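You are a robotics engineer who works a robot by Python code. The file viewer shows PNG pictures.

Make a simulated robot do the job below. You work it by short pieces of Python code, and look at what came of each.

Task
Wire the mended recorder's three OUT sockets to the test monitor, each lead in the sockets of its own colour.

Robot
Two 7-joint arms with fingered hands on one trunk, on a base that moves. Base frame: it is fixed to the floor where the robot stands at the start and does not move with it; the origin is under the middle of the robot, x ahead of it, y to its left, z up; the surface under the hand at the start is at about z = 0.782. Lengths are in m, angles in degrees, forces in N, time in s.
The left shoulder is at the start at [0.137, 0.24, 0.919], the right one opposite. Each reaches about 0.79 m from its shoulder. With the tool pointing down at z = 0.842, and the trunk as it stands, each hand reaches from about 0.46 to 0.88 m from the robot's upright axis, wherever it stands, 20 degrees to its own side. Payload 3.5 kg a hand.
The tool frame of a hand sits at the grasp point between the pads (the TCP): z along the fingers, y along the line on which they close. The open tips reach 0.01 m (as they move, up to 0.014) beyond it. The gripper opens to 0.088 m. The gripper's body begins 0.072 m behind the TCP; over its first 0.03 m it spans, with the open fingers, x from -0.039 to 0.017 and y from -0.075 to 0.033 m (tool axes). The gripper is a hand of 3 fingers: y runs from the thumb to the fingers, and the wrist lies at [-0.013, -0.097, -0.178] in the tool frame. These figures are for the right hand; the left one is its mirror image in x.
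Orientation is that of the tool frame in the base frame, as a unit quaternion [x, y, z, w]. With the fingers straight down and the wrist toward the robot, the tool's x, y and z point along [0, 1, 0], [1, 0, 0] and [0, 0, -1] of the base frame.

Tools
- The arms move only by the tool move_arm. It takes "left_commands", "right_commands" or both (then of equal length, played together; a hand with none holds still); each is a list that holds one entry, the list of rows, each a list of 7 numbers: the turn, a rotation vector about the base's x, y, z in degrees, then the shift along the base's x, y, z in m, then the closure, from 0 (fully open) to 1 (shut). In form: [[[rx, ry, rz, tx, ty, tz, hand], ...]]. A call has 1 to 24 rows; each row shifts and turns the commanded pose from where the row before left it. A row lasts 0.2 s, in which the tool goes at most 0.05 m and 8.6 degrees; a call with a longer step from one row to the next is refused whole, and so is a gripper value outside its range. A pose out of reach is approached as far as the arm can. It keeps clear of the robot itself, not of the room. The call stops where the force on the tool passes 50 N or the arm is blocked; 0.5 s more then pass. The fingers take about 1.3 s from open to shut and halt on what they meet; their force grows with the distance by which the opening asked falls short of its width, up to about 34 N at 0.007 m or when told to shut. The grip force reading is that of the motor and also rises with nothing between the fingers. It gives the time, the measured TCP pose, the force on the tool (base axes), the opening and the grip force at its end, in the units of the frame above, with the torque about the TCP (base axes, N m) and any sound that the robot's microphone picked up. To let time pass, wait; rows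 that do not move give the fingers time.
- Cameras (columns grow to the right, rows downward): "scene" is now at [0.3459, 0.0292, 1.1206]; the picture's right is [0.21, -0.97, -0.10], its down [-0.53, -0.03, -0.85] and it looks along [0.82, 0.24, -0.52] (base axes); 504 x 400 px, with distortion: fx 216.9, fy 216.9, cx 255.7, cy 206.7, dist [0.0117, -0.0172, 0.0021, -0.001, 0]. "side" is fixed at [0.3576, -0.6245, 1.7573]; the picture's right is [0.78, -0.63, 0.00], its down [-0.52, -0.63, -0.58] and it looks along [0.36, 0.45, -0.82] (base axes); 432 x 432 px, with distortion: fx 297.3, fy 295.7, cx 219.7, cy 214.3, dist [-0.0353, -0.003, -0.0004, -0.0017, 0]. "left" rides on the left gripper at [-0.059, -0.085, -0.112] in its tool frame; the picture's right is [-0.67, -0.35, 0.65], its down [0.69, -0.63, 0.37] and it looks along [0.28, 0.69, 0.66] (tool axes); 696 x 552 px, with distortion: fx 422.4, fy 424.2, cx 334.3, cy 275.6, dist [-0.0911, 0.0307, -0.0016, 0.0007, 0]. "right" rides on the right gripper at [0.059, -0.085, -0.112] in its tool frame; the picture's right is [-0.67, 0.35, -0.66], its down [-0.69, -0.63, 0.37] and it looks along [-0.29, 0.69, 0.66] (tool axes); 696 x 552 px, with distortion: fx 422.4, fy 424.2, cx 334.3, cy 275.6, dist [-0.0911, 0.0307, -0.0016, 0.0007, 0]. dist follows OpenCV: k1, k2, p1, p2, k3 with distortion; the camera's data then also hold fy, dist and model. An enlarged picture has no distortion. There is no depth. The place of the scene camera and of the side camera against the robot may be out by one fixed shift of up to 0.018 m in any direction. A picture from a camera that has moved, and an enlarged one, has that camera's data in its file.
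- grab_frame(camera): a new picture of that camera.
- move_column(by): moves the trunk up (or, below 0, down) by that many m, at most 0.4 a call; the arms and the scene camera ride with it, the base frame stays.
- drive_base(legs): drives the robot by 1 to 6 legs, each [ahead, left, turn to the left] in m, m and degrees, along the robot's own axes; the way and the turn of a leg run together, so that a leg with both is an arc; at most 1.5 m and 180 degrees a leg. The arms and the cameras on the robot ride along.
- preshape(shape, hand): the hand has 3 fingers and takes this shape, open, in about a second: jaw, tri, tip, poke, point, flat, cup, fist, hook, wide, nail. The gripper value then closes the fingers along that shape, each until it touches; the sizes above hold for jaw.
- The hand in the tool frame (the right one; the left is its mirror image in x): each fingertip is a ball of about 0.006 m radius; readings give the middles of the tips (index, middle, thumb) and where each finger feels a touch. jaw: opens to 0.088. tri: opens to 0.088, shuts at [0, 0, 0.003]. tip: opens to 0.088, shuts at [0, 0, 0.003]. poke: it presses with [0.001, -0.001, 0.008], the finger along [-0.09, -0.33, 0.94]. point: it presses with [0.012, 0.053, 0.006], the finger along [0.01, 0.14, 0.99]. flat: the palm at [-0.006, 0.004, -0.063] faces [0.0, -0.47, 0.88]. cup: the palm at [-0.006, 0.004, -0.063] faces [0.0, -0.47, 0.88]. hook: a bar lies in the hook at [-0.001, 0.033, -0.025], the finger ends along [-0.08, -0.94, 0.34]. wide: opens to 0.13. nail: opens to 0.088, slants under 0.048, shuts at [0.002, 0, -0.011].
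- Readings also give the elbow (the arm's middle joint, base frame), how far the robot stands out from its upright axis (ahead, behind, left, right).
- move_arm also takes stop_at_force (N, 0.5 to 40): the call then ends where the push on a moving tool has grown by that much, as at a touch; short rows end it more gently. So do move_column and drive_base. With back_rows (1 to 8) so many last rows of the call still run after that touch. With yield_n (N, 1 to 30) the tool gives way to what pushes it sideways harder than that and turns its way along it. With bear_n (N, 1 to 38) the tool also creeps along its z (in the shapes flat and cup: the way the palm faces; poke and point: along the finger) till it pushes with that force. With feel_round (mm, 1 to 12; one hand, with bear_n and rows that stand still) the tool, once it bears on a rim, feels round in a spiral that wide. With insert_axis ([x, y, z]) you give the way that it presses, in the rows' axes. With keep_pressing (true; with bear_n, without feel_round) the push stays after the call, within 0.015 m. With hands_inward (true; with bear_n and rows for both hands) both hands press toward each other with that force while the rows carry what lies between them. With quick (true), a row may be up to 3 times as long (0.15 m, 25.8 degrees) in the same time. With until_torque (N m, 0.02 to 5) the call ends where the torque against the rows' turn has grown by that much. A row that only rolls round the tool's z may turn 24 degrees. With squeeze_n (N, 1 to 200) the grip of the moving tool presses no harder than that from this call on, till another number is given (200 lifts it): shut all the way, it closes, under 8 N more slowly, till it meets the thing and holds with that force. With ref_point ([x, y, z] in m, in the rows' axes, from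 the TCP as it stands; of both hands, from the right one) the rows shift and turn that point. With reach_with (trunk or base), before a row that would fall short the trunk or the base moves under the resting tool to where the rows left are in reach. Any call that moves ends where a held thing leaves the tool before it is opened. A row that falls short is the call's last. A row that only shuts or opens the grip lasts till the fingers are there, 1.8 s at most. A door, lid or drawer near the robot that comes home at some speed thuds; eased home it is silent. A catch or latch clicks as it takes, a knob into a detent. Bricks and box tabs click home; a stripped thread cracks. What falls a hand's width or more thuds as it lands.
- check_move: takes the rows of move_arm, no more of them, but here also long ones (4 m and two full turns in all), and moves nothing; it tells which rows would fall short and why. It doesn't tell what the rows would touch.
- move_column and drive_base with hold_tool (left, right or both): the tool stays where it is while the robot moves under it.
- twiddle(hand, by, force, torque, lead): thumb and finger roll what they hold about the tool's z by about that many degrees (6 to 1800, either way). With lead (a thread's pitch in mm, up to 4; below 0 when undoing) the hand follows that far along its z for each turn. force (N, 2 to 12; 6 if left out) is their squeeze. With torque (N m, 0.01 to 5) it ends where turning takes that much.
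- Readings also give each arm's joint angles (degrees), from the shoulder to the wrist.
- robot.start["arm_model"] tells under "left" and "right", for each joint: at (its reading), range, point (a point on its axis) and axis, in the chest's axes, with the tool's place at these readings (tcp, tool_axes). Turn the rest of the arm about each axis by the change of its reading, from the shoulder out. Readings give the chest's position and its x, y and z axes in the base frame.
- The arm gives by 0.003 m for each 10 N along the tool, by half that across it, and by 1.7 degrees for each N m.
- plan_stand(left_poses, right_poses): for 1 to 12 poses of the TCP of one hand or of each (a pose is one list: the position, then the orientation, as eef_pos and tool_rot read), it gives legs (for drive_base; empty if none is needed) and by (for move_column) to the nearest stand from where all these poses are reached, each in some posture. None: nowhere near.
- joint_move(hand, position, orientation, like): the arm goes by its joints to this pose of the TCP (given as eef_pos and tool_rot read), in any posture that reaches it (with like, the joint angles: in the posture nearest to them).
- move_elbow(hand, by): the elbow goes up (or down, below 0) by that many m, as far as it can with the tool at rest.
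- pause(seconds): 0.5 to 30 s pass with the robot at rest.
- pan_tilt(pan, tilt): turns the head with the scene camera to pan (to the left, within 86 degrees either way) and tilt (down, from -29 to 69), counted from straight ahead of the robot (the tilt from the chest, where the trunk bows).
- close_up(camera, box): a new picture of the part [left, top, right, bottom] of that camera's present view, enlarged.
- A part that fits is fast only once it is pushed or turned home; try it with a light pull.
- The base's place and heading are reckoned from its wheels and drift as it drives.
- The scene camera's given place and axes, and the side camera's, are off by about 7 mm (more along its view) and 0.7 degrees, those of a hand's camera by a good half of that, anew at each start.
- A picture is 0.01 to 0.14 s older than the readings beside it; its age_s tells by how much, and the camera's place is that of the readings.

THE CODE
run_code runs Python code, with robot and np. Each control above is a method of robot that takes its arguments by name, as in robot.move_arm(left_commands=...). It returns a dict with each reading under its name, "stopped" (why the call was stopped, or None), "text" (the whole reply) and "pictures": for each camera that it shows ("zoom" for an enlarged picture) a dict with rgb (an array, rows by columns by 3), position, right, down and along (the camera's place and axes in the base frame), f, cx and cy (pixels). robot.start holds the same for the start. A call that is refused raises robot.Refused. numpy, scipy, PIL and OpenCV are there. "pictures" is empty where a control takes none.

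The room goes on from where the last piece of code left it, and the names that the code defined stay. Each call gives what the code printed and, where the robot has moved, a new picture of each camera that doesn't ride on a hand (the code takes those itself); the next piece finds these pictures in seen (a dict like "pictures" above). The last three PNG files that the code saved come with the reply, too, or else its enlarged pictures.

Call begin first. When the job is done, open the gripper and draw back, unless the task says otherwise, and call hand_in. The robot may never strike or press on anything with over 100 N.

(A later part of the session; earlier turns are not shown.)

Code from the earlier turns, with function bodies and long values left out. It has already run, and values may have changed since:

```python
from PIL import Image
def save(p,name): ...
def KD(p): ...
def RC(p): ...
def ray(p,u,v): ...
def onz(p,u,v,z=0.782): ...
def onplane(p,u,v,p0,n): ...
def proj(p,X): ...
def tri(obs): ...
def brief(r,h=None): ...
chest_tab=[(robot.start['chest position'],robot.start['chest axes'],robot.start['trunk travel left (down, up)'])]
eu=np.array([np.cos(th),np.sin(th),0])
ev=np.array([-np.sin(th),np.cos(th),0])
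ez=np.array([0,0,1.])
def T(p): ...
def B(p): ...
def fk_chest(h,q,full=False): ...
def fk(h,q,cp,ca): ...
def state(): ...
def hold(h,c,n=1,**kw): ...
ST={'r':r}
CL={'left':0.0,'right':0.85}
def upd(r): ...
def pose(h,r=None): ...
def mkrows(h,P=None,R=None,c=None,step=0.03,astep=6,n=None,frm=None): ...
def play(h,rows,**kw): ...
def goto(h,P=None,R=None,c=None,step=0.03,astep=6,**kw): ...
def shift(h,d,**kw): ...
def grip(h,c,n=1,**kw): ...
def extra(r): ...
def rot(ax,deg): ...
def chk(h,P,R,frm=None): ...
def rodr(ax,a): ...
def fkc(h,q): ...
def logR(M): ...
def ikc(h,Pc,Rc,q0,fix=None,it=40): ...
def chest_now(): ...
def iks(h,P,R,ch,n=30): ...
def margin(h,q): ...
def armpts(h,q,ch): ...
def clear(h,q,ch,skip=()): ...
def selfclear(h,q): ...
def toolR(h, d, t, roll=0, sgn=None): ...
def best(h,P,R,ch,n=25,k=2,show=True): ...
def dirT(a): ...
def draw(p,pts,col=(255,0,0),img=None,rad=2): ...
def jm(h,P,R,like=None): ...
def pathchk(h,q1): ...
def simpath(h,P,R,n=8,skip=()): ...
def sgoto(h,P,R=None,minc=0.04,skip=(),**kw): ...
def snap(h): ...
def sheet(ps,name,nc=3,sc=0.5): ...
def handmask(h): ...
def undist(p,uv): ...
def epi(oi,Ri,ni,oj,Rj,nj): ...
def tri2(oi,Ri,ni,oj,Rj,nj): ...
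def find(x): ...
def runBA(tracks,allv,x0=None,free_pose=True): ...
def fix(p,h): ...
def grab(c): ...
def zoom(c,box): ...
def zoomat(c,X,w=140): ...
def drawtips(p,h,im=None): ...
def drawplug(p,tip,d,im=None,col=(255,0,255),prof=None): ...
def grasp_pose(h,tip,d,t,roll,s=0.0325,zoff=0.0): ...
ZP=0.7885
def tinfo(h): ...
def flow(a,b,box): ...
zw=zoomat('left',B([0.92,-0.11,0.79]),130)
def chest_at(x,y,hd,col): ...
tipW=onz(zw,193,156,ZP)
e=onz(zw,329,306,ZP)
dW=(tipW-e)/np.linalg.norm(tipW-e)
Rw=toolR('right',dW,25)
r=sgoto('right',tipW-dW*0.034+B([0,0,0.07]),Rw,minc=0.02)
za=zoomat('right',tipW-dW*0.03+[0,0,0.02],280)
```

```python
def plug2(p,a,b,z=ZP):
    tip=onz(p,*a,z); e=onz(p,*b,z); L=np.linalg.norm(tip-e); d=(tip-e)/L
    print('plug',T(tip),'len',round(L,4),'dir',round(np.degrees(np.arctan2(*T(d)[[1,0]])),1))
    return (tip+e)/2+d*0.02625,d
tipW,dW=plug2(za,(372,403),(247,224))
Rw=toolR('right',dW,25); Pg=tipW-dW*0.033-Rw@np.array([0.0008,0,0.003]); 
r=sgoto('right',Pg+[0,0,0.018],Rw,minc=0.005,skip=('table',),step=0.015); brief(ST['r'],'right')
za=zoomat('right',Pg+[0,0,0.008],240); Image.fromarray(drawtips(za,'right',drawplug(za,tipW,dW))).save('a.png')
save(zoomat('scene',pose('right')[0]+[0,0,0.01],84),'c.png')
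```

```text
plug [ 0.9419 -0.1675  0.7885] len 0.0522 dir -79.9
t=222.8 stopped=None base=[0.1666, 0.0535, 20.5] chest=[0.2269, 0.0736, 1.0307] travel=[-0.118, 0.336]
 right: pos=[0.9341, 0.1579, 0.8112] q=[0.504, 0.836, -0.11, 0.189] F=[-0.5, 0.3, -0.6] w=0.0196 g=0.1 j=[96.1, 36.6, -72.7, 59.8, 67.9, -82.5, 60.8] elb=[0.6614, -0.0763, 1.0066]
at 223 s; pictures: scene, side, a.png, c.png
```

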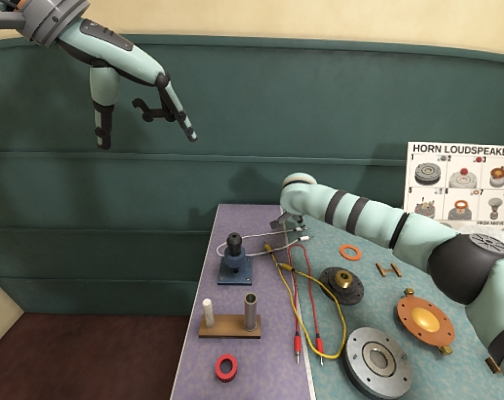

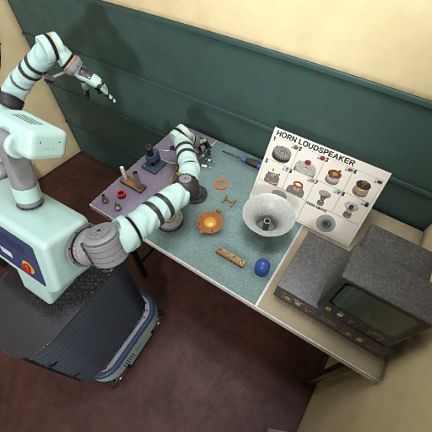

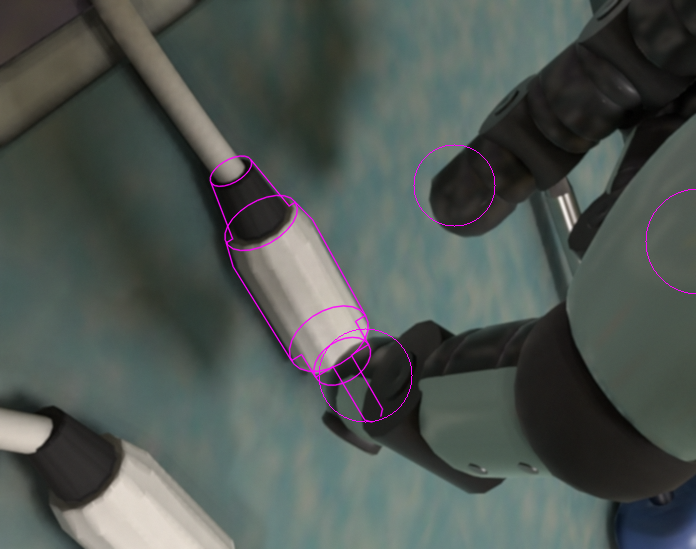

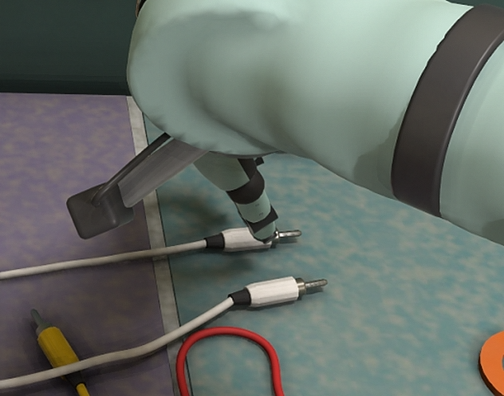

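```python
shift('right',[0,0,-0.010],step=0.005)
r=shift('right',[0,0,-0.014],step=0.0015,stop_at_force=2.5); brief(r,'right'); tinfo('right')
try:
    r=grip('right',0.75,n=4,bear_n=4,insert_axis=[0,0,-1]); tinfo('right'); KW=dict(bear_n=4,insert_axis=[0,0,-1])
except robot.Refused as ex:
    print('refused',ex); KW=dict(bear_n=4); r=grip('right',0.75,n=4,**KW); tinfo('right')
r=grip('right',1.0,n=4,squeeze_n=5,**KW); tinfo('right'); brief(r,'right')
uv=proj(grab('right'),pose('right')[0]); BOXR=[uv[0]-110,uv[1]-87,uv[0]+110,uv[1]+87]
z0=zoom('right',BOXR); save(z0,'a.png')
save(zoomat('scene',pose('right')[0]+[0,0,0.01],60),'c.png')
```

```text
STOPPED stopped in row 9 (right hand): the force on the tool changed by as much as was asked; the commanded pose now lies on the row's line, as far along as the tool got
t=225.9 stopped=stopped in row 9 (right hand): the force on the tool changed by as much as was asked; the commanded pose now lies on the row's line, as far along as the tool got base=[0.1666, 0.0535, 20.5] chest=[0.2269, 0.0737, 1.0307] travel=[-0.118, 0.336]
 right: pos=[0.9342, 0.1557, 0.7922] q=[0.504, 0.836, -0.111, 0.188] F=[0.8, -0.2, 0.4] w=0.0201 g=0.1 j=[94.4, 35.6, -73.1, 58.6, 65.8, -80.3, 60.6] elb=[0.6584, -0.0746, 0.9945]
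  w 0.0201 g 0.1 tips [[0.0, 0.017, 0.0032], [-0.0084, -0.0031, -0.0392], [0.0006, -0.0176, 0.0029]] touch None F [0.8, -0.2, 0.4] | right joints allow a turn about the tool's z of: [50.0, -50.0] | stopped in row 9 (right hand): the force on the tool changed by as much as was asked; the commanded pose now lies on the row's line, as far along as the tool got
  w 0.0215 g 0.0 tips [[-0.0004, 0.0176, 0.0027], [-0.0084, -0.0031, -0.0392], [0.0001, -0.0167, 0.0021]] touch [[0.003, 0.0187, 0.0094], None, [0.0028, -0.0198, 0.0101]] F [0.18, 0.41, 3.67] | right joints allow a turn about the tool's z of: [50.0, -50.0]
  w 0.0055 g 4.9 tips [[0.0006, 0.01, 0.004], [-0.0075, -0.0032, -0.0407], [0.0002, -0.009, 0.0026]] touch [[0.001, 0.0094, 0.0057], None, [0.002, -0.0058, 0.003]] F [1.59, 1.52, 5.03] | right joints allow a turn about the tool's z of: [50.0, -50.0]
t=228.3 stopped=None base=[0.1667, 0.0535, 20.5] chest=[0.2261, 0.0733, 1.0299] travel=[-0.118, 0.336]
 right: pos=[0.934, 0.1571, 0.7935] q=[0.504, 0.836, -0.109, 0.189] F=[2.9, -1.0, 3.6] w=0.0055 g=4.9 j=[94.4, 35.5, -73.1, 58.5, 65.4, -80.1, 60.8] elb=[0.6586, -0.0738, 0.9963]
at 228 s; pictures: scene, side, a.png, c.png
```

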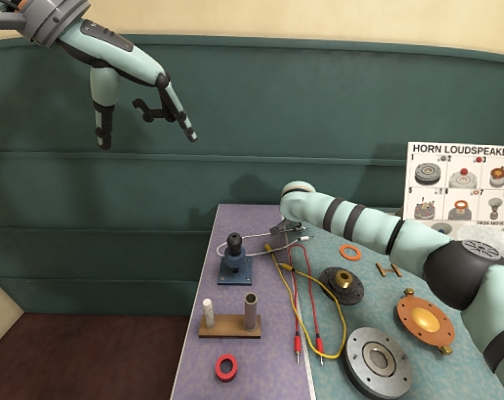

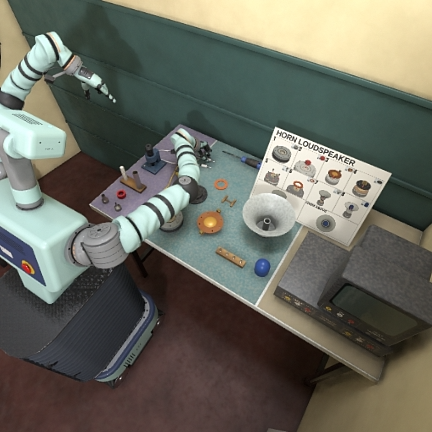

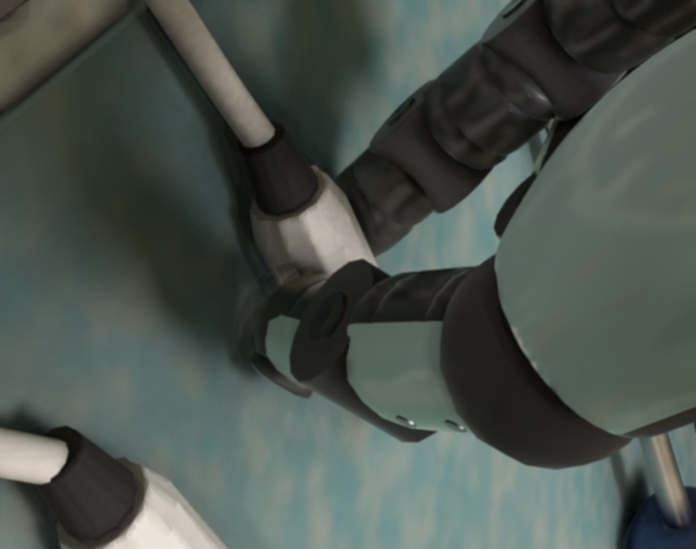

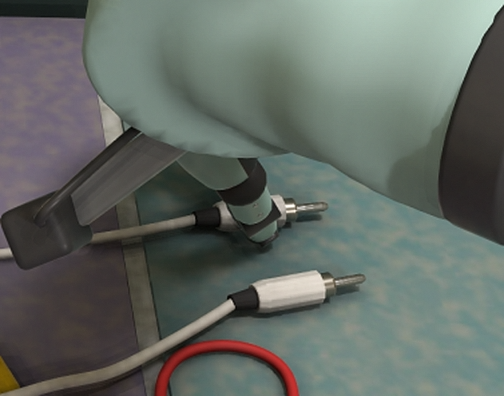

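```python
r=shift('right',[0,0,0.014],step=0.005); tinfo('right')
ims=[zoom('right',BOXR)]; ims2=[zoomat('scene',pose('right')[0],40)]
for sq in (10,18,30):
    r=grip('right',1.0,n=4,squeeze_n=sq); tinfo('right')
    upd(robot.pause(seconds=3)); tinfo('right')
    ims.append(zoom('right',BOXR)); ims2.append(zoomat('scene',pose('right')[0],40))
    if not ST['r'].get('right_touch'): break
sheet(ims,'a.png',2,0.8); sheet(ims2,'b.png',2,0.8)
```

```text
w 0.0055 g 3.2 tips [[0.0005, 0.0093, 0.0041], [-0.007, -0.0035, -0.0447], [0.0005, -0.0109, 0.0021]] touch [[-0.0001, 0.0059, 0.0033], None, [0.0002, -0.0059, 0.0025]] F [0.1, -0.2, -0.9] | right joints allow a turn about the tool's z of: [50.0, -50.0]
  w 0.0047 g 4.6 tips [[0.0005, 0.0093, 0.0041], [-0.0072, -0.004, -0.0462], [0.0005, -0.0109, 0.0021]] touch [[0.0002, 0.0045, 0.0039], None, [-0.0001, -0.0058, 0.0035]] F [0.08, -0.2, -0.37] | right joints allow a turn about the tool's z of: [50.0, -50.0]
  w 0.0047 g 4.6 tips [[0.0005, 0.0093, 0.0041], [-0.0072, -0.004, -0.0462], [0.0005, -0.0109, 0.0021]] touch [[0.0001, 0.0051, 0.0041], None, [-0.0002, -0.0061, 0.0022]] F [0.18, 0.06, 0.0] | 
  w 0.0048 g 9.0 tips [[0.0013, 0.009, 0.0038], [-0.0067, -0.0025, -0.0489], [0.0007, -0.0092, 0.0017]] touch [[0.001, 0.0059, 0.004], None, [0.0009, -0.0046, 0.0034]] F [-0.18, -0.19, 0.04] | right joints allow a turn about the tool's z of: [50.0, -50.0]
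  w 0.0048 g 8.0 tips [[0.0013, 0.009, 0.0038], [-0.0067, -0.0025, -0.0489], [0.0008, -0.0098, 0.0021]] touch [[0.0007, 0.0062, 0.0048], None, [0.0006, -0.0057, 0.0026]] F [-0.01, 0.02, -0.22] | 
  w 0.0038 g 13.8 tips [[0.0049, 0.0076, 0.0042], [-0.0067, -0.0025, -0.0489], [-0.0014, -0.0079, 0.0021]] touch [[0.0037, 0.0054, 0.0036], None, [0.0002, -0.0045, 0.0032]] F [-0.1, 0.12, -0.04] | right joints allow a turn about the tool's z of: [50.0, -50.0]
  w 0.0042 g 13.3 tips [[0.0056, 0.0074, 0.0041], [-0.0067, -0.0025, -0.0489], [-0.0044, -0.0079, 0.0022]] touch [[0.004, 0.0049, 0.0035], None, [-0.0006, -0.0052, 0.0025]] F [0.04, -0.12, -0.22] |
at 241 s; pictures: scene, side, a.png, b.png
```

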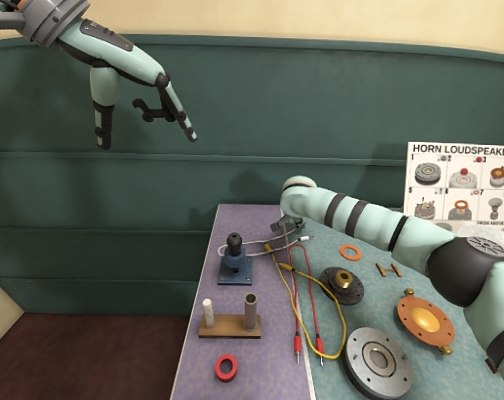

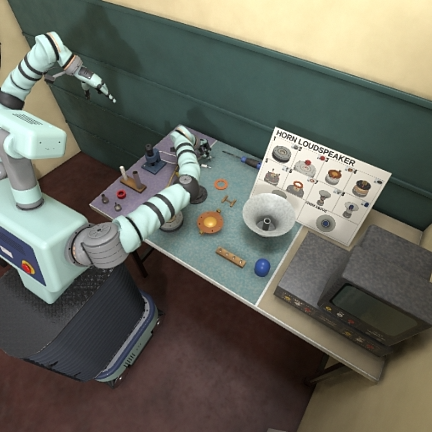

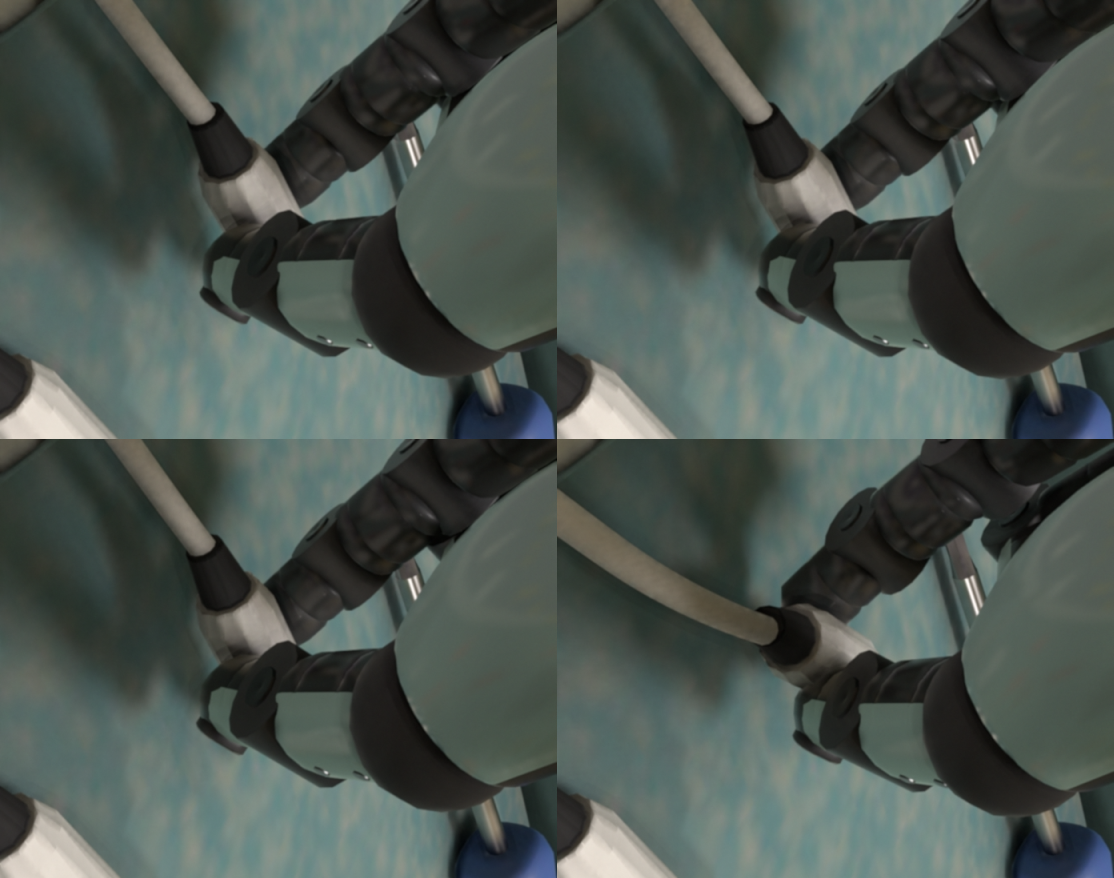

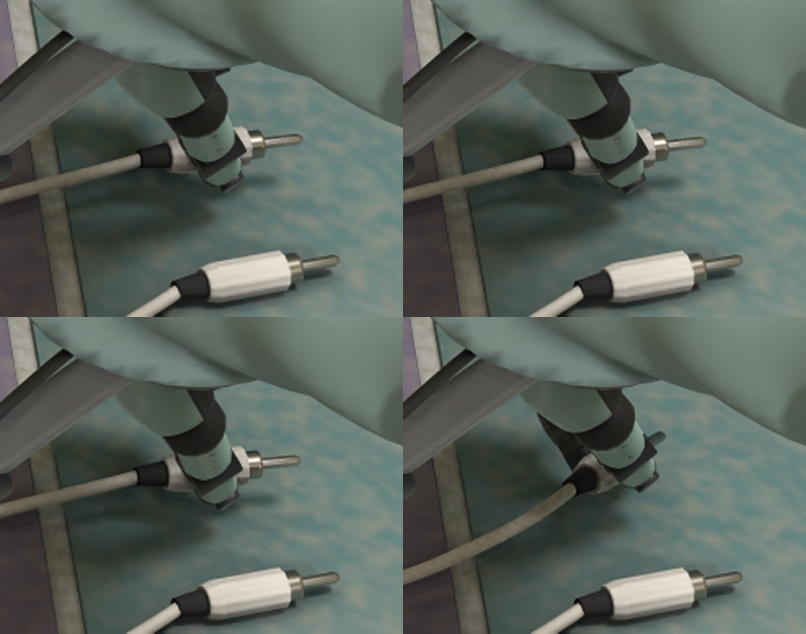

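```python
r=grip('right',1.0,n=4,squeeze_n=8); tinfo('right'); ims=[zoom('right',BOXR)]
r=shift('right',[0,0,-0.02],step=0.0015,stop_at_force=2.0); tinfo('right')
r=grip('right',0.72,n=3); 
r=shift('right',[0,0,0.03],step=0.006); brief(r,'right')
za=zoomat('right',Pg+[0,0,0.012],260); Image.fromarray(drawtips(za,'right',drawplug(za,tipW,dW))).save('a.png'); save(ims[0],'b.png')
```

```text
w 0.004 g 3.7 tips [[0.0002, 0.0093, 0.0037], [-0.0069, -0.0022, -0.0479], [0.0022, -0.0099, 0.0029]] touch [[0.0008, 0.0052, 0.0043], None, [0.0005, -0.0056, 0.0032]] F [-0.1, 0.23, -0.37] | right joints allow a turn about the tool's z of: [50.0, -50.0]
STOPPED stopped in row 11 (right hand): the force on the tool changed by as much as was asked; the commanded pose now lies on the row's line, as far along as the tool got
  w 0.0027 g 4.1 tips [[0.0005, 0.0091, 0.0042], [-0.0072, -0.0023, -0.0472], [-0.0005, -0.0101, 0.0041]] touch [[0.0021, 0.0071, 0.0064], None, [-0.0001, -0.0043, 0.0036]] F [0.9, -0.6, 1.5] | right joints allow a turn about the tool's z of: [50.0, -50.0] | stopped in row 11 (right hand): the force on the tool changed by as much as was asked; the commanded pose now lies on the row's line, as far along as the tool got
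t=248.6 stopped=None base=[0.1666, 0.0535, 20.5] chest=[0.2263, 0.0732, 1.0299] travel=[-0.118, 0.336]
 right: pos=[0.9346, 0.1564, 0.8232] q=[0.504, 0.836, -0.109, 0.189] F=[-0.2, -0.3, -0.2] w=0.023 g=0.1 j=[96.2, 36.9, -70.8, 60.2, 68.0, -84.0, 60.2] elb=[0.6607, -0.0782, 1.0099]
at 249 s; pictures: scene, side, a.png, b.png
```

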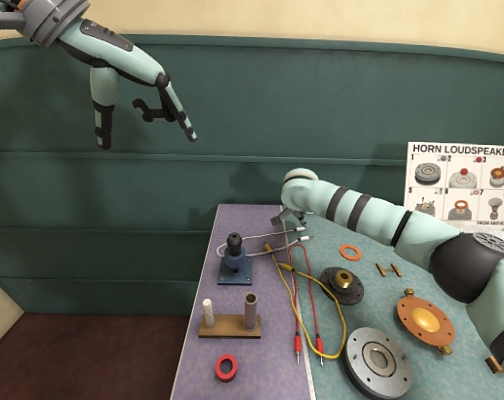

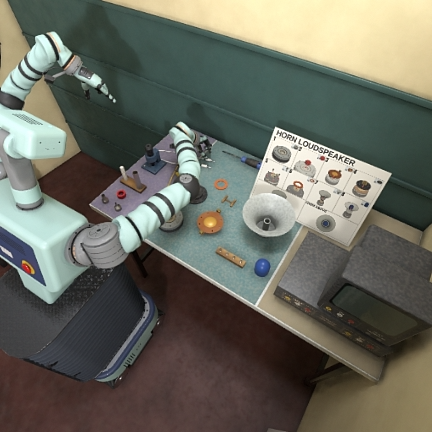

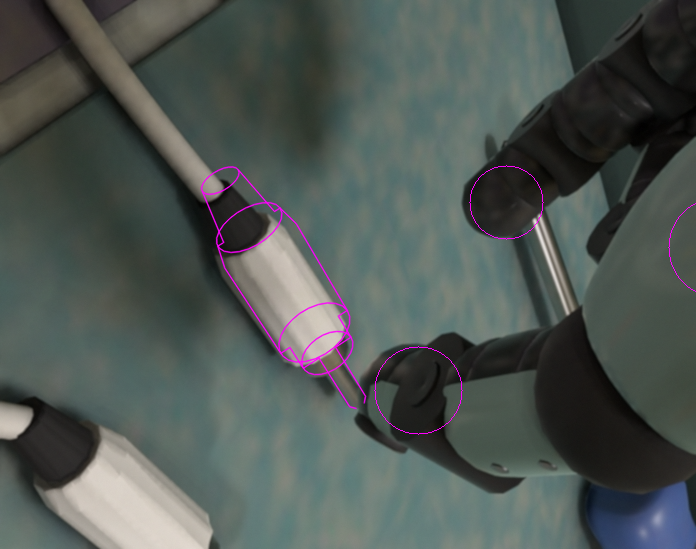

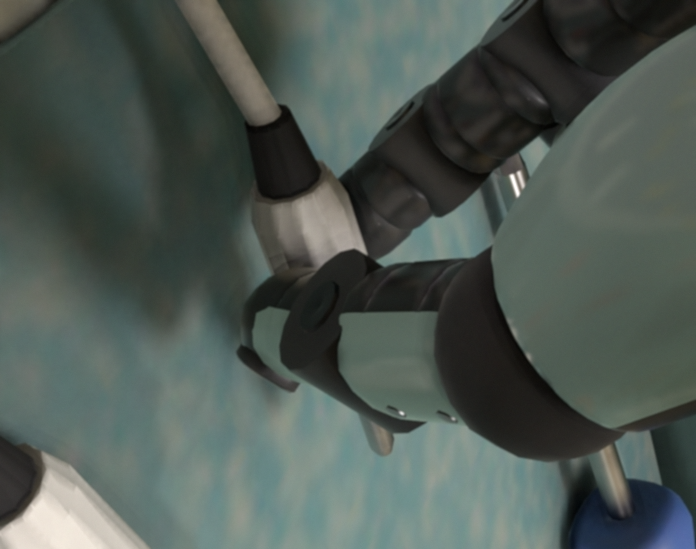

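```python
e=onz(za,213,193,ZP); f_=onz(za,356,402,ZP); dW=(f_-e)/np.linalg.norm(f_-e); tipW=e+dW*0.0525; print(T(tipW),np.linalg.norm(f_-e),np.degrees(np.arctan2(*T(dW)[[1,0]])))
Rw=toolR('right',dW,38); Pg=tipW-dW*0.033-Rw@np.array([0.0004,0,0.003])
print(simpath('right',Pg,Rw,skip=('table',)))
r=sgoto('right',Pg+[0,0,0.02],Rw,minc=0.005,skip=('table','low'),step=0.015); brief(ST['r'],'right')
za=zoomat('right',Pg+[0,0,0.008],240); Image.fromarray(drawtips(za,'right',drawplug(za,tipW,dW))).save('a.png')
save(zoomat('scene',pose('right')[0]+B([-0.1,0.05,0.03]),130),'c.png')
```

```text
[ 0.9418 -0.1681  0.7885] 0.050781408861748256 -77.61869988501682
((np.float64(0.021), 'low', 14), 53, array([ 95.,  30., -77.,  55.,  60., -85.,  60.]))
t=249.7 stopped=None base=[0.1666, 0.0535, 20.5] chest=[0.2263, 0.0733, 1.0299] travel=[-0.118, 0.336]
 right: pos=[0.9297, 0.1573, 0.8112] q=[0.469, 0.822, -0.163, 0.278] F=[0.6, -0.1, 0.7] w=0.023 g=0.0 j=[96.4, 32.9, -75.5, 59.5, 62.2, -89.0, 60.6] elb=[0.6554, -0.0599, 1.0029]
at 250 s; pictures: scene, side, a.png, c.png
```

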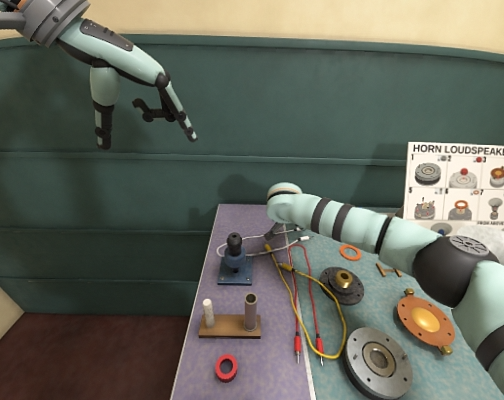

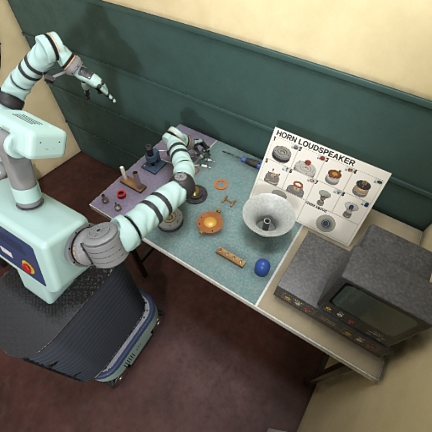

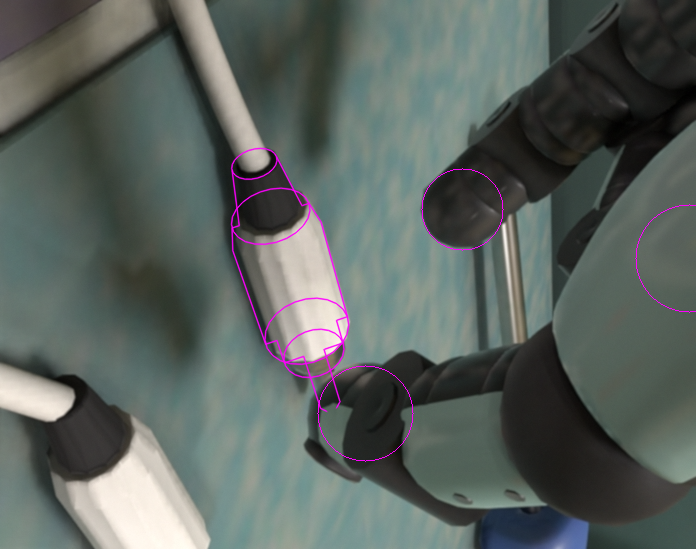

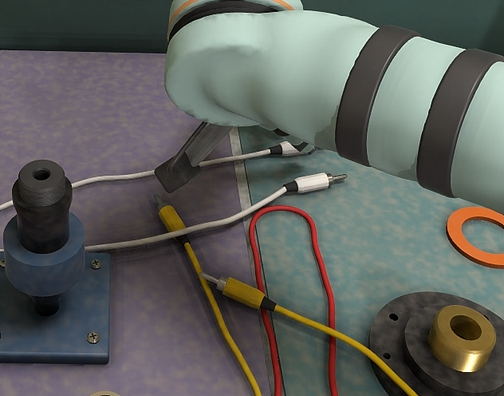

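```python
def pick_down(h,pre=0.010,sq0=6,sq=14,c=None):
    shift(h,[0,0,-pre],step=0.005)
    r=shift(h,[0,0,-0.018],step=0.0015,stop_at_force=2.5); print('  z',pose(h)[0][2])
    KW=dict(bear_n=3.5,insert_axis=[0,0,-1])
    r=grip(h,CL[h],n=4,**KW); tinfo(h)
    r=grip(h,1.0,n=4,squeeze_n=sq0,**KW); tinfo(h)
    r=shift(h,[0,0,0.014],step=0.005); tinfo(h)
    r=grip(h,1.0,n=4,squeeze_n=sq); upd(robot.pause(seconds=1.5)); tinfo(h)
pick_down('right')
za=zoom('right',BOXR); save(za,'a.png'); save(zoomat('side',pose('right')[0],72),'b.png'); save(zoomat('left',pose('right')[0],120),'c.png')
```

```text
STOPPED stopped in row 8 (right hand): the force on the tool changed by as much as was asked; the commanded pose now lies on the row's line, as far along as the tool got
  z 0.7918
  w 0.0301 g 7.8 tips [[-0.0008, 0.0183, 0.0019], [-0.0068, -0.0034, -0.039], [-0.0003, -0.0188, 0.0008]] touch [[0.0034, 0.0202, 0.0091], None, None] F [0.0, -0.48, 2.82] | right joints allow a turn about the tool's z of: [50.0, -50.0]
  w 0.0187 g 6.6 tips [[0.0009, 0.0124, 0.0023], [-0.0073, -0.0025, -0.047], [0.0016, -0.0079, 0.0015]] touch [[0.0011, 0.0081, 0.0025], None, [0.0016, -0.0026, 0.0006]] F [0.1, 0.3, 2.0] | right joints allow a turn about the tool's z of: [50.0, -50.0] | stopped in row 1 (right hand): the held thing left the tool; the commanded pose is now the measured one
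  w 0.0121 g 3.2 tips [[-0.0002, 0.0123, 0.0035], [-0.0072, -0.0027, -0.0442], [-0.0006, -0.0095, 0.0017]] touch [[0.0005, 0.0069, 0.0029], None, [0.0021, -0.0041, 0.0035]] F [0.8, -0.4, 0.1] | right joints allow a turn about the tool's z of: [50.0, -50.0]
  w 0.0111 g 6.7 tips [[0.0011, 0.0102, 0.0033], [-0.0073, -0.0013, -0.0486], [-0.0002, -0.0085, 0.0019]] touch [[0.0007, 0.0063, 0.0043], None, [0.0017, -0.0033, 0.0043]] F [-0.15, -0.14, 0.0] |
at 259 s; pictures: scene, side, a.png, b.png, c.png
```

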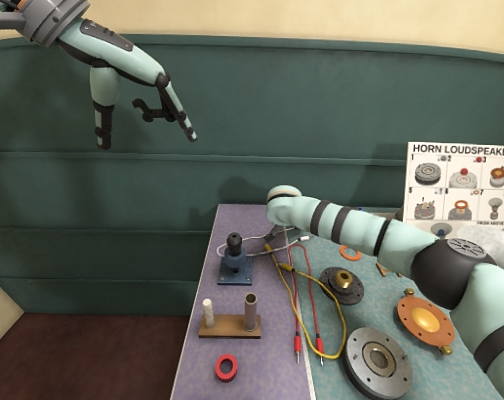

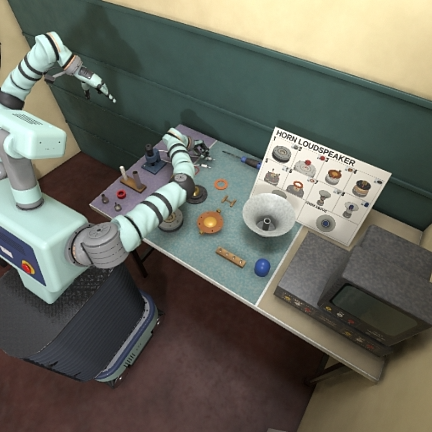

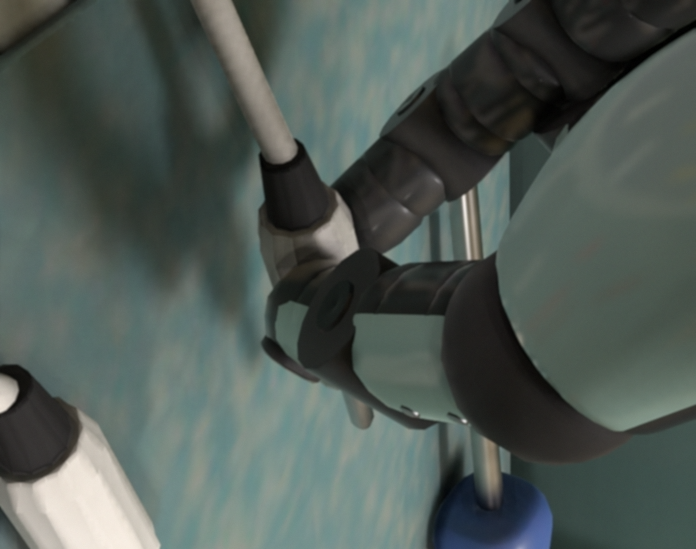

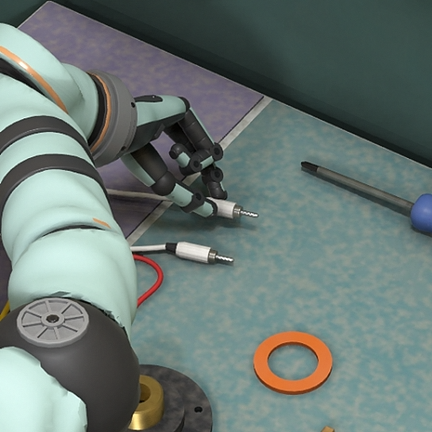

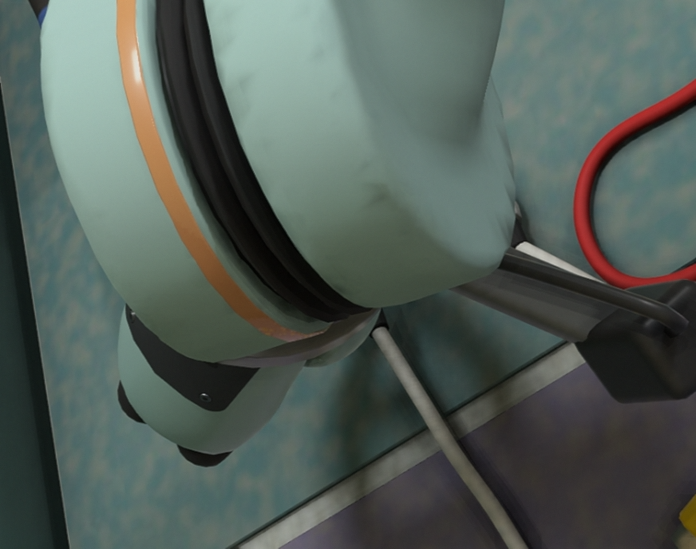

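```python
def avgtouch(h,n=8):
    A=[];Tp=[];F=[]
    for i in range(n):
        r=upd(robot.pause(seconds=0.5)); t=r.get(h+'_touch')
        if t: A.append([x if x else [np.nan]*3 for x in t])
        Tp.append(r[h+'_fingertips']); F.append(r.get(h+'_mean force'))
    print('  touch',np.round(np.nanmean(A,0),4).tolist() if A else None,'tips',np.round(np.mean(Tp,0),4).tolist(),'F',np.round(np.mean(F,0),2),'g',r[h+'_grip_force'])
def inhand(h,p,a,b,y=0.0):
    P,R=pose(h); 
    t=R.T@(onplane(p,*a,P+R[:,1]*y,R[:,1])-P); e=R.T@(onplane(p,*b,P+R[:,1]*y,R[:,1])-P); d=(t-e)/np.linalg.norm(t-e)
    print('  tip',t,'end',e,'len',round(np.linalg.norm(t-e),4),'t',round(np.degrees(np.arctan2(d[2],abs(d[0]))),1),'z at x=0',round(e[2]-d[2]*e[0]/d[0],4)); return t,d
inhand('right',za,(361,418),(280,151),0.001)
import warnings; warnings.filterwarnings('ignore')
avgtouch('right',16)
zb=zoom('right',BOXR); print(flow(za,zb,(220,100,380,280)))
```

```text
tip [-0.0269  0.001   0.0275] end [ 0.0154  0.001  -0.0021] len 0.0516 t 34.9 z at x=0 0.0087
  touch [[0.0009, 0.006, 0.0038], [nan, nan, nan], [0.0019, -0.0031, 0.0036]] tips [[0.0011, 0.0102, 0.0033], [-0.0073, -0.0013, -0.0486], [0.0001, -0.0078, 0.0015]] F [-0.17 -0.04 -0.13] g 6.5
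((0.731767670006036, -4.225523836111336), 0.7274662738376193)
at 267 s; pictures: scene, side, 426_zoom.png
```

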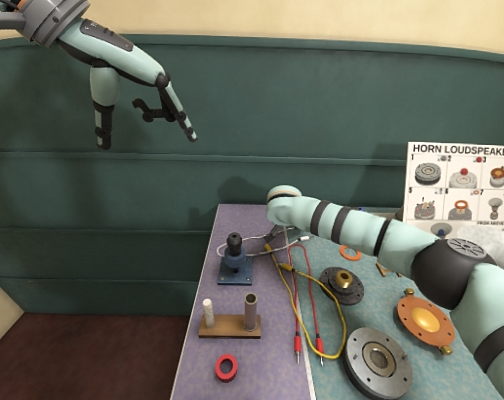

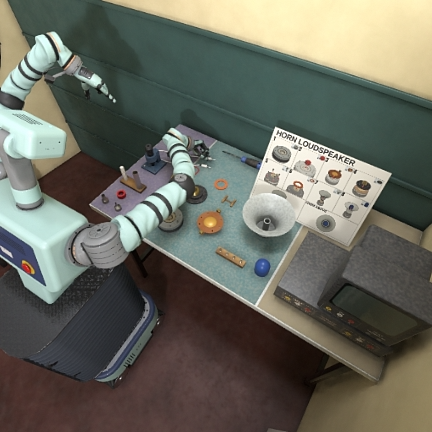

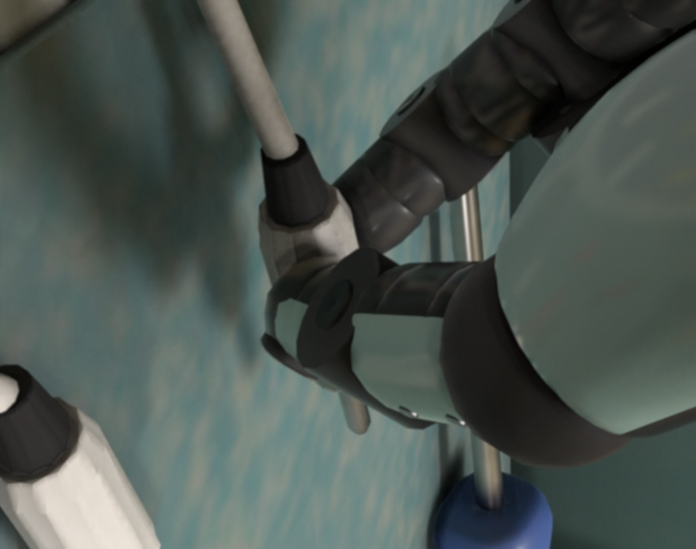

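```python
r=shift('right',[0,0,-0.02],step=0.0015,stop_at_force=1.8)
r=grip('right',0.76,n=3,squeeze_n=200); tinfo('right')
shift('right',[0,0,0.012],step=0.006)
P,R=pose('right'); Rw=toolR('right',dW,35,4)
goto('right',P,Rw)
za=zoomat('right',pose('right')[0],220); Image.fromarray(drawtips(za,'right',drawplug(za,tipW,dW))).save('a.png'); tinfo('right')
```

```text
STOPPED stopped in row 10 (right hand): the force on the tool changed by as much as was asked; the commanded pose now lies on the row's line, as far along as the tool got
  w 0.0222 g 0.0 tips [[-0.0003, 0.0166, 0.0028], [-0.0081, -0.0028, -0.0397], [0.0005, -0.0168, 0.0018]] touch None F [-0.06, 0.07, 0.75] | right joints allow a turn about the tool's z of: [50.0, -50.0]
  w 0.0222 g 0.1 tips [[-0.0003, 0.0166, 0.0028], [-0.0081, -0.0028, -0.0397], [0.0005, -0.0168, 0.0018]] touch None F [1.0, 0.0, -0.1] | right joints allow a turn about the tool's z of: [50.0, -60.0]
at 273 s; pictures: scene, side, a.png
```

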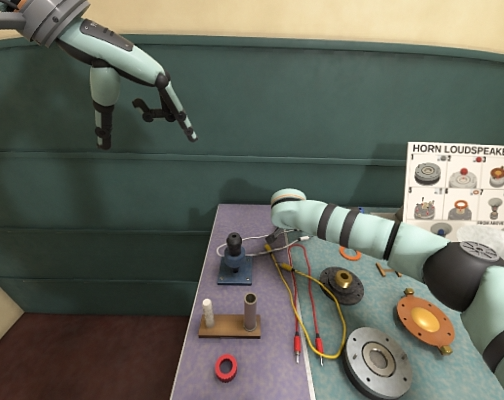

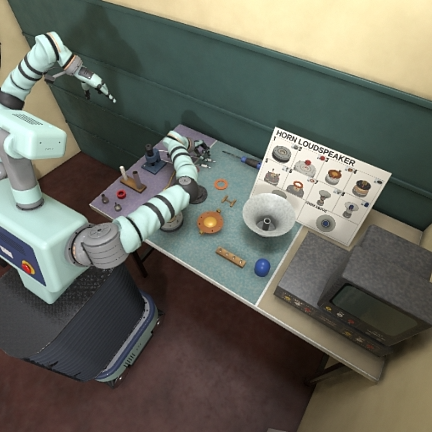

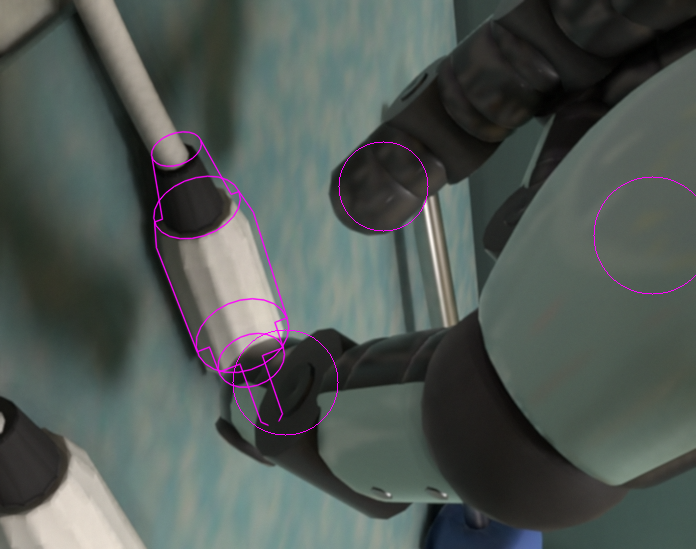

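```python
def pick_down(h,pre=0.004,sq0=6,sq=12,bear=4.5):
    if pre: shift(h,[0,0,-pre],step=0.005)
    r=shift(h,[0,0,-0.021],step=0.0015,stop_at_force=2.5); print('  z',pose(h)[0][2])
    KW=dict(bear_n=bear,insert_axis=[0,0,-1])
    r=grip(h,CL[h],n=4,**KW); tinfo(h)
    r=grip(h,1.0,n=4,squeeze_n=sq0,**KW); tinfo(h)
    if r['stopped']: r=grip(h,1.0,n=4,squeeze_n=sq0,**KW); tinfo(h)
    r=shift(h,[0,0,0.014],step=0.005); tinfo(h)
    r=grip(h,1.0,n=4,squeeze_n=sq); 
pick_down('right')
za=zoom('right',BOXR); avgtouch('right',12); zb=zoom('right',BOXR); print(flow(za,zb,(220,100,380,280))); save(zb,'a.png')
```

```text
STOPPED stopped in row 8 (right hand): the force on the tool changed by as much as was asked; the commanded pose now lies on the row's line, as far along as the tool got
  z 0.7928
  w 0.022 g 0.1 tips [[-0.0003, 0.0166, 0.0028], [-0.0081, -0.0028, -0.0397], [-0.0004, -0.0172, 0.002]] touch [None, None, [0.0015, -0.02, 0.0105]] F [0.03, 0.39, 3.59] | right joints allow a turn about the tool's z of: [50.0, -60.0]
  w 0.0035 g 5.4 tips [[0.0008, 0.0084, 0.0044], [-0.0076, -0.0016, -0.048], [-0.0012, -0.0103, 0.0036]] touch [[-0.0007, 0.0043, 0.0037], None, [-0.0007, -0.0081, 0.0048]] F [-0.91, 0.68, 3.57] | right joints allow a turn about the tool's z of: [50.0, -60.0]
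  w 0.0048 g 2.9 tips [[0.0008, 0.0084, 0.0044], [-0.0066, -0.0023, -0.046], [0.0004, -0.0107, 0.003]] touch [[0.0013, 0.0043, 0.0038], None, [0.0002, -0.0075, 0.0026]] F [0.4, 0.0, -0.2] | right joints allow a turn about the tool's z of: [50.0, -60.0]
  touch [[0.0011, 0.0048, 0.004], [nan, nan, nan], [-0.0003, -0.0062, 0.0041]] tips [[0.0008, 0.0084, 0.0044], [-0.0062, -0.0018, -0.0489], [-0.001, -0.0111, 0.0028]] F [ 0.08 -0.04 -0.1 ] g 6.1
((-5.297908784108429, 9.947376507793308), 0.6748320929209392)
at 287 s; pictures: scene, side, a.png
```

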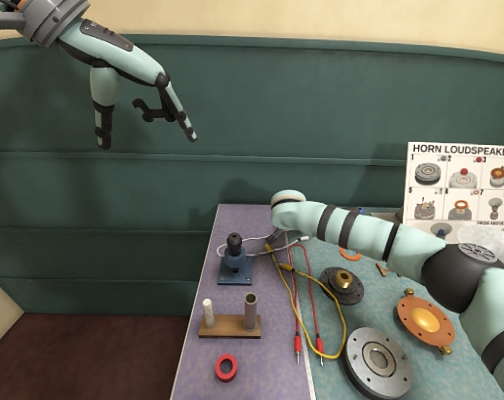

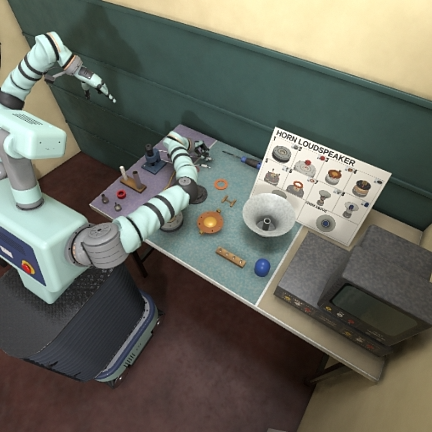

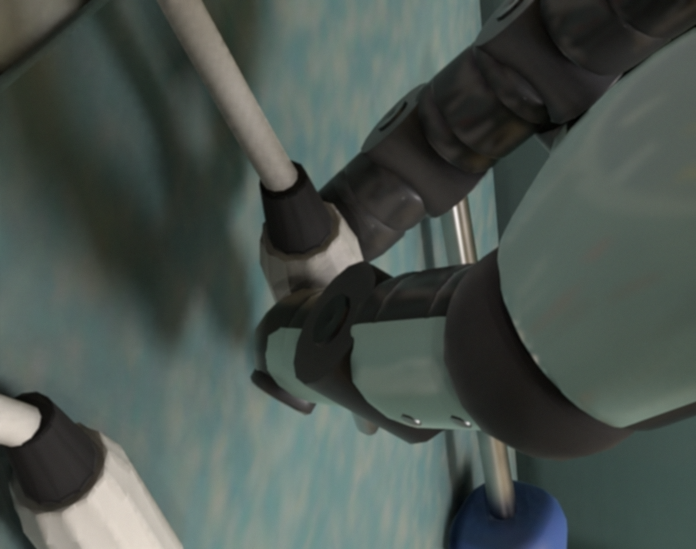

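```python
za=zb; avgtouch('right',12); zb=zoom('right',BOXR); print(flow(za,zb,(220,100,380,280))); save(zb,'a.png')
inhand('right',zb,(368,423),(281,174),-0.001)
def toolR2(h,d,t,wrist):
    # plug direction d; the wrist side (-y) as near as possible to the direction 'wrist'
    d=np.array(d,float); d/=np.linalg.norm(d); sgn=-1 if h=='right' else 1; t=np.radians(t)
    y=-np.array(wrist,float); y-=d*(d@y); y/=np.linalg.norm(y)
    n=sgn*np.cross(d,y)
    x=sgn*(d*np.cos(t)-n*np.sin(t)); z=np.cross(x,y); return np.array([x,y,z]).T
print(np.abs(toolR2('right',eu,30,-ev)-toolR('right',eu,30)).max(),np.abs(toolR2('left',eu,30,ev)-toolR('left',eu,30)).max())
ch=chest_at(0.1666,0.0535,20.5,0.2)
for el in (30,55,80):
    d=B([0.15*np.cos(np.radians(el)),-np.cos(np.radians(el)),np.sin(np.radians(el))])
    best('right',B([0.9,-0.08,1.15]),toolR2('right',d,35,B([-1,-0.4,0])),ch,n=15,k=2)
Rc=np.array([-ez,eu,-ev]).T
for yaw in (0,25,45):
    best('left',B([0.9,0.0,0.96]),rot(ez,yaw)@rot(eu,15)@Rc,ch,n=15,k=2)
```

```text
touch [[0.001, 0.0047, 0.0039], [nan, nan, nan], [0.0004, -0.0065, 0.004]] tips [[0.0011, 0.0082, 0.0038], [-0.0061, -0.0016, -0.0493], [-0.0001, -0.0111, 0.0026]] F [ 0.   -0.03 -0.09] g 4.7
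((0.7065521772821484, -7.824002329065465), 0.6939620280265808)
  tip [-0.0233 -0.001   0.0191] end [ 0.0155 -0.001  -0.0058] len 0.0461 t 32.8 z at x=0 0.0041
2.220446049250313e-16 2.220446049250313e-16
    right [ 117.   16.  -89.   38.   71. -103.   49.] m 36 (np.float64(0.162), 'back', 13) self 0.14 elb [ 0.55 -0.14  1.21]
    right [ 109.   14.  -65.   37.   50. -108.   44.] m 35 (np.float64(0.162), 'back', 13) self 0.146 elb [ 0.56 -0.14  1.18]
    right [ 108.   16.  -85.   46.   44. -110.   44.] m 39 (np.float64(0.136), 'press', 15) self 0.151 elb [ 0.56 -0.15  1.16]
    right [ 103.   15.  -72.   46.   33. -110.   39.] m 38 (np.float64(0.136), 'press', 15) self 0.155 elb [ 0.57 -0.16  1.14]
    right [  96.   18.  -75.   52.   10. -106.   25.] m 41 (np.float64(0.107), 'press', 15) self 0.166 elb [ 0.57 -0.18  1.1 ]
    right [  93.   17.  -68.   52.    2. -104.   21.] m 40 (np.float64(0.107), 'press', 15) self 0.167 elb [ 0.57 -0.18  1.09]
    left [ 74.  18. -35.  38. 124. -38.  20.] m 36 (np.float64(0.042), 'press', 11) self 0.173 elb [0.53 0.26 1.01]
    left [ 75.  20. -41.  38. 131. -36.  18.] m 33 (np.float64(0.042), 'press', 11) self 0.175 elb [0.53 0.26 1.02]
    left [ 102.   31. -113.   67.  -15.  -32. -128.] m 34 (np.float64(0.023), 'press', 11) self 0.177 elb [0.55 0.28 1.14]
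    left [ 57.  -7.   6.  66.  33. -41.  66.] m 16 (np.float64(0.023), 'press', 11) self 0.111 elb [0.47 0.17 0.92]
    left [ 107.   23. -117.   71.   24.  -58. -135.] m 30 (np.float64(0.023), 'press', 11) self 0.163 elb [0.55 0.23 1.16]
    left [  94.   27.  -95.   71.   18.  -60. -153.] m 19 (np.float64(0.023), 'press', 11) self 0.18 elb [0.55 0.27 1.1 ]
at 293 s; pictures: scene, side, a.png
```

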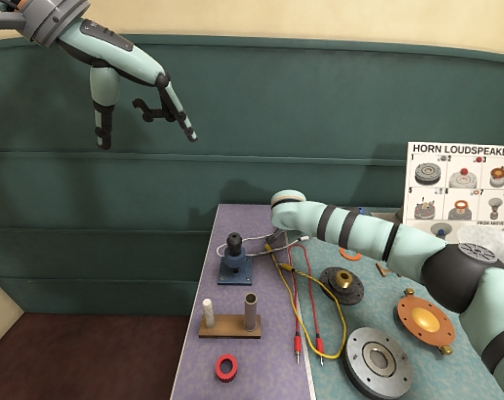

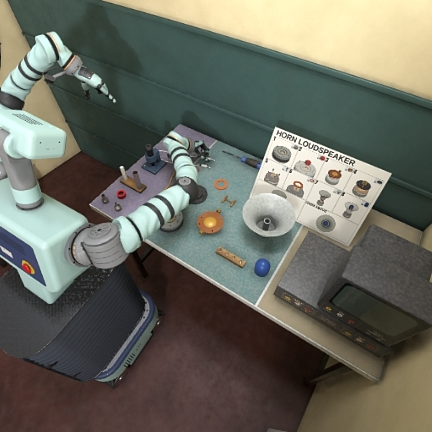

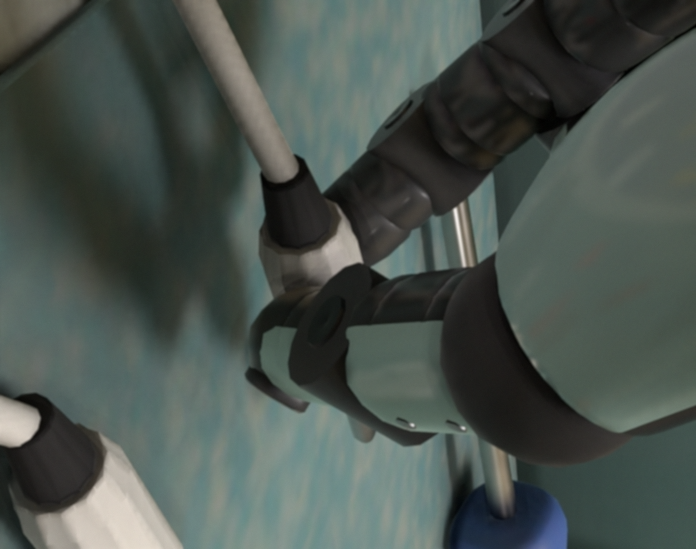

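```python
r=upd(robot.preshape(shape='jaw',hand='left')); CL['left']=0
def dirE(az,el): return B([np.cos(np.radians(az))*np.cos(np.radians(el)),np.sin(np.radians(az))*np.cos(np.radians(el)),np.sin(np.radians(el))])
def held(h):
    t=ST['r'].get(h+'_touch'); return bool(t) and t[2] is not None and not (ST['r']['stopped'] and 'left the tool' in ST['r']['stopped'])
steps=[((0.935,-0.12,0.88),(-80,20)),((0.925,-0.09,0.96),(-80,45)),((0.915,-0.06,1.03),(-80,60))]
for P,(az,el) in steps:
    r=sgoto('right',B(P),toolR2('right',dirE(az,el),35,B([-1,-0.3,0])),minc=0.01,skip=('table','low'),step=0.012,astep=4); tinfo('right')
    if r is None or not held('right'): break
brief(ST['r'])
save(zoomat('scene',B([0.88,0.0,0.9]),170),'a.png'); save(grab('left'),'b.png')
```

```text
NOT MOVED ((np.float64(-0.006), 'press', 15), 48, array([ 102.,   25.,  -77.,   53.,   58., -103.,   60.])) every row is in reach
  w 0.0058 g 5.4 tips [[0.0014, 0.0081, 0.0033], [-0.0061, -0.0016, -0.0493], [-0.0012, -0.0106, 0.0028]] touch [[0.0016, 0.0034, 0.0044], None, [-0.0003, -0.0067, 0.0039]] F [-0.5, 0.2, -0.4] | 
t=293.8 stopped=None base=[0.1666, 0.0535, 20.5] chest=[0.2265, 0.0743, 1.0301] travel=[-0.118, 0.336]
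 left: pos=[0.6217, 0.343, 1.1343] q=[0.942, 0.322, 0.084, -0.029] F=[0.1, 0.6, -1.1] w=0.0824 g=0.1 j=[113.6, 63.6, -44.4, 92.4, 141.2, -106.1, 21.7] elb=[0.364, 0.5456, 1.1375]
 right: pos=[0.9297, 0.1566, 0.8028] q=[0.484, 0.821, -0.12, 0.278] F=[-0.5, 0.2, -0.4] w=0.0058 g=5.4 j=[93.6, 35.1, -73.7, 64.1, 56.8, -87.0, 65.1] elb=[0.6557, -0.073, 0.9913]
at 294 s; pictures: scene, side, a.png, b.png
```

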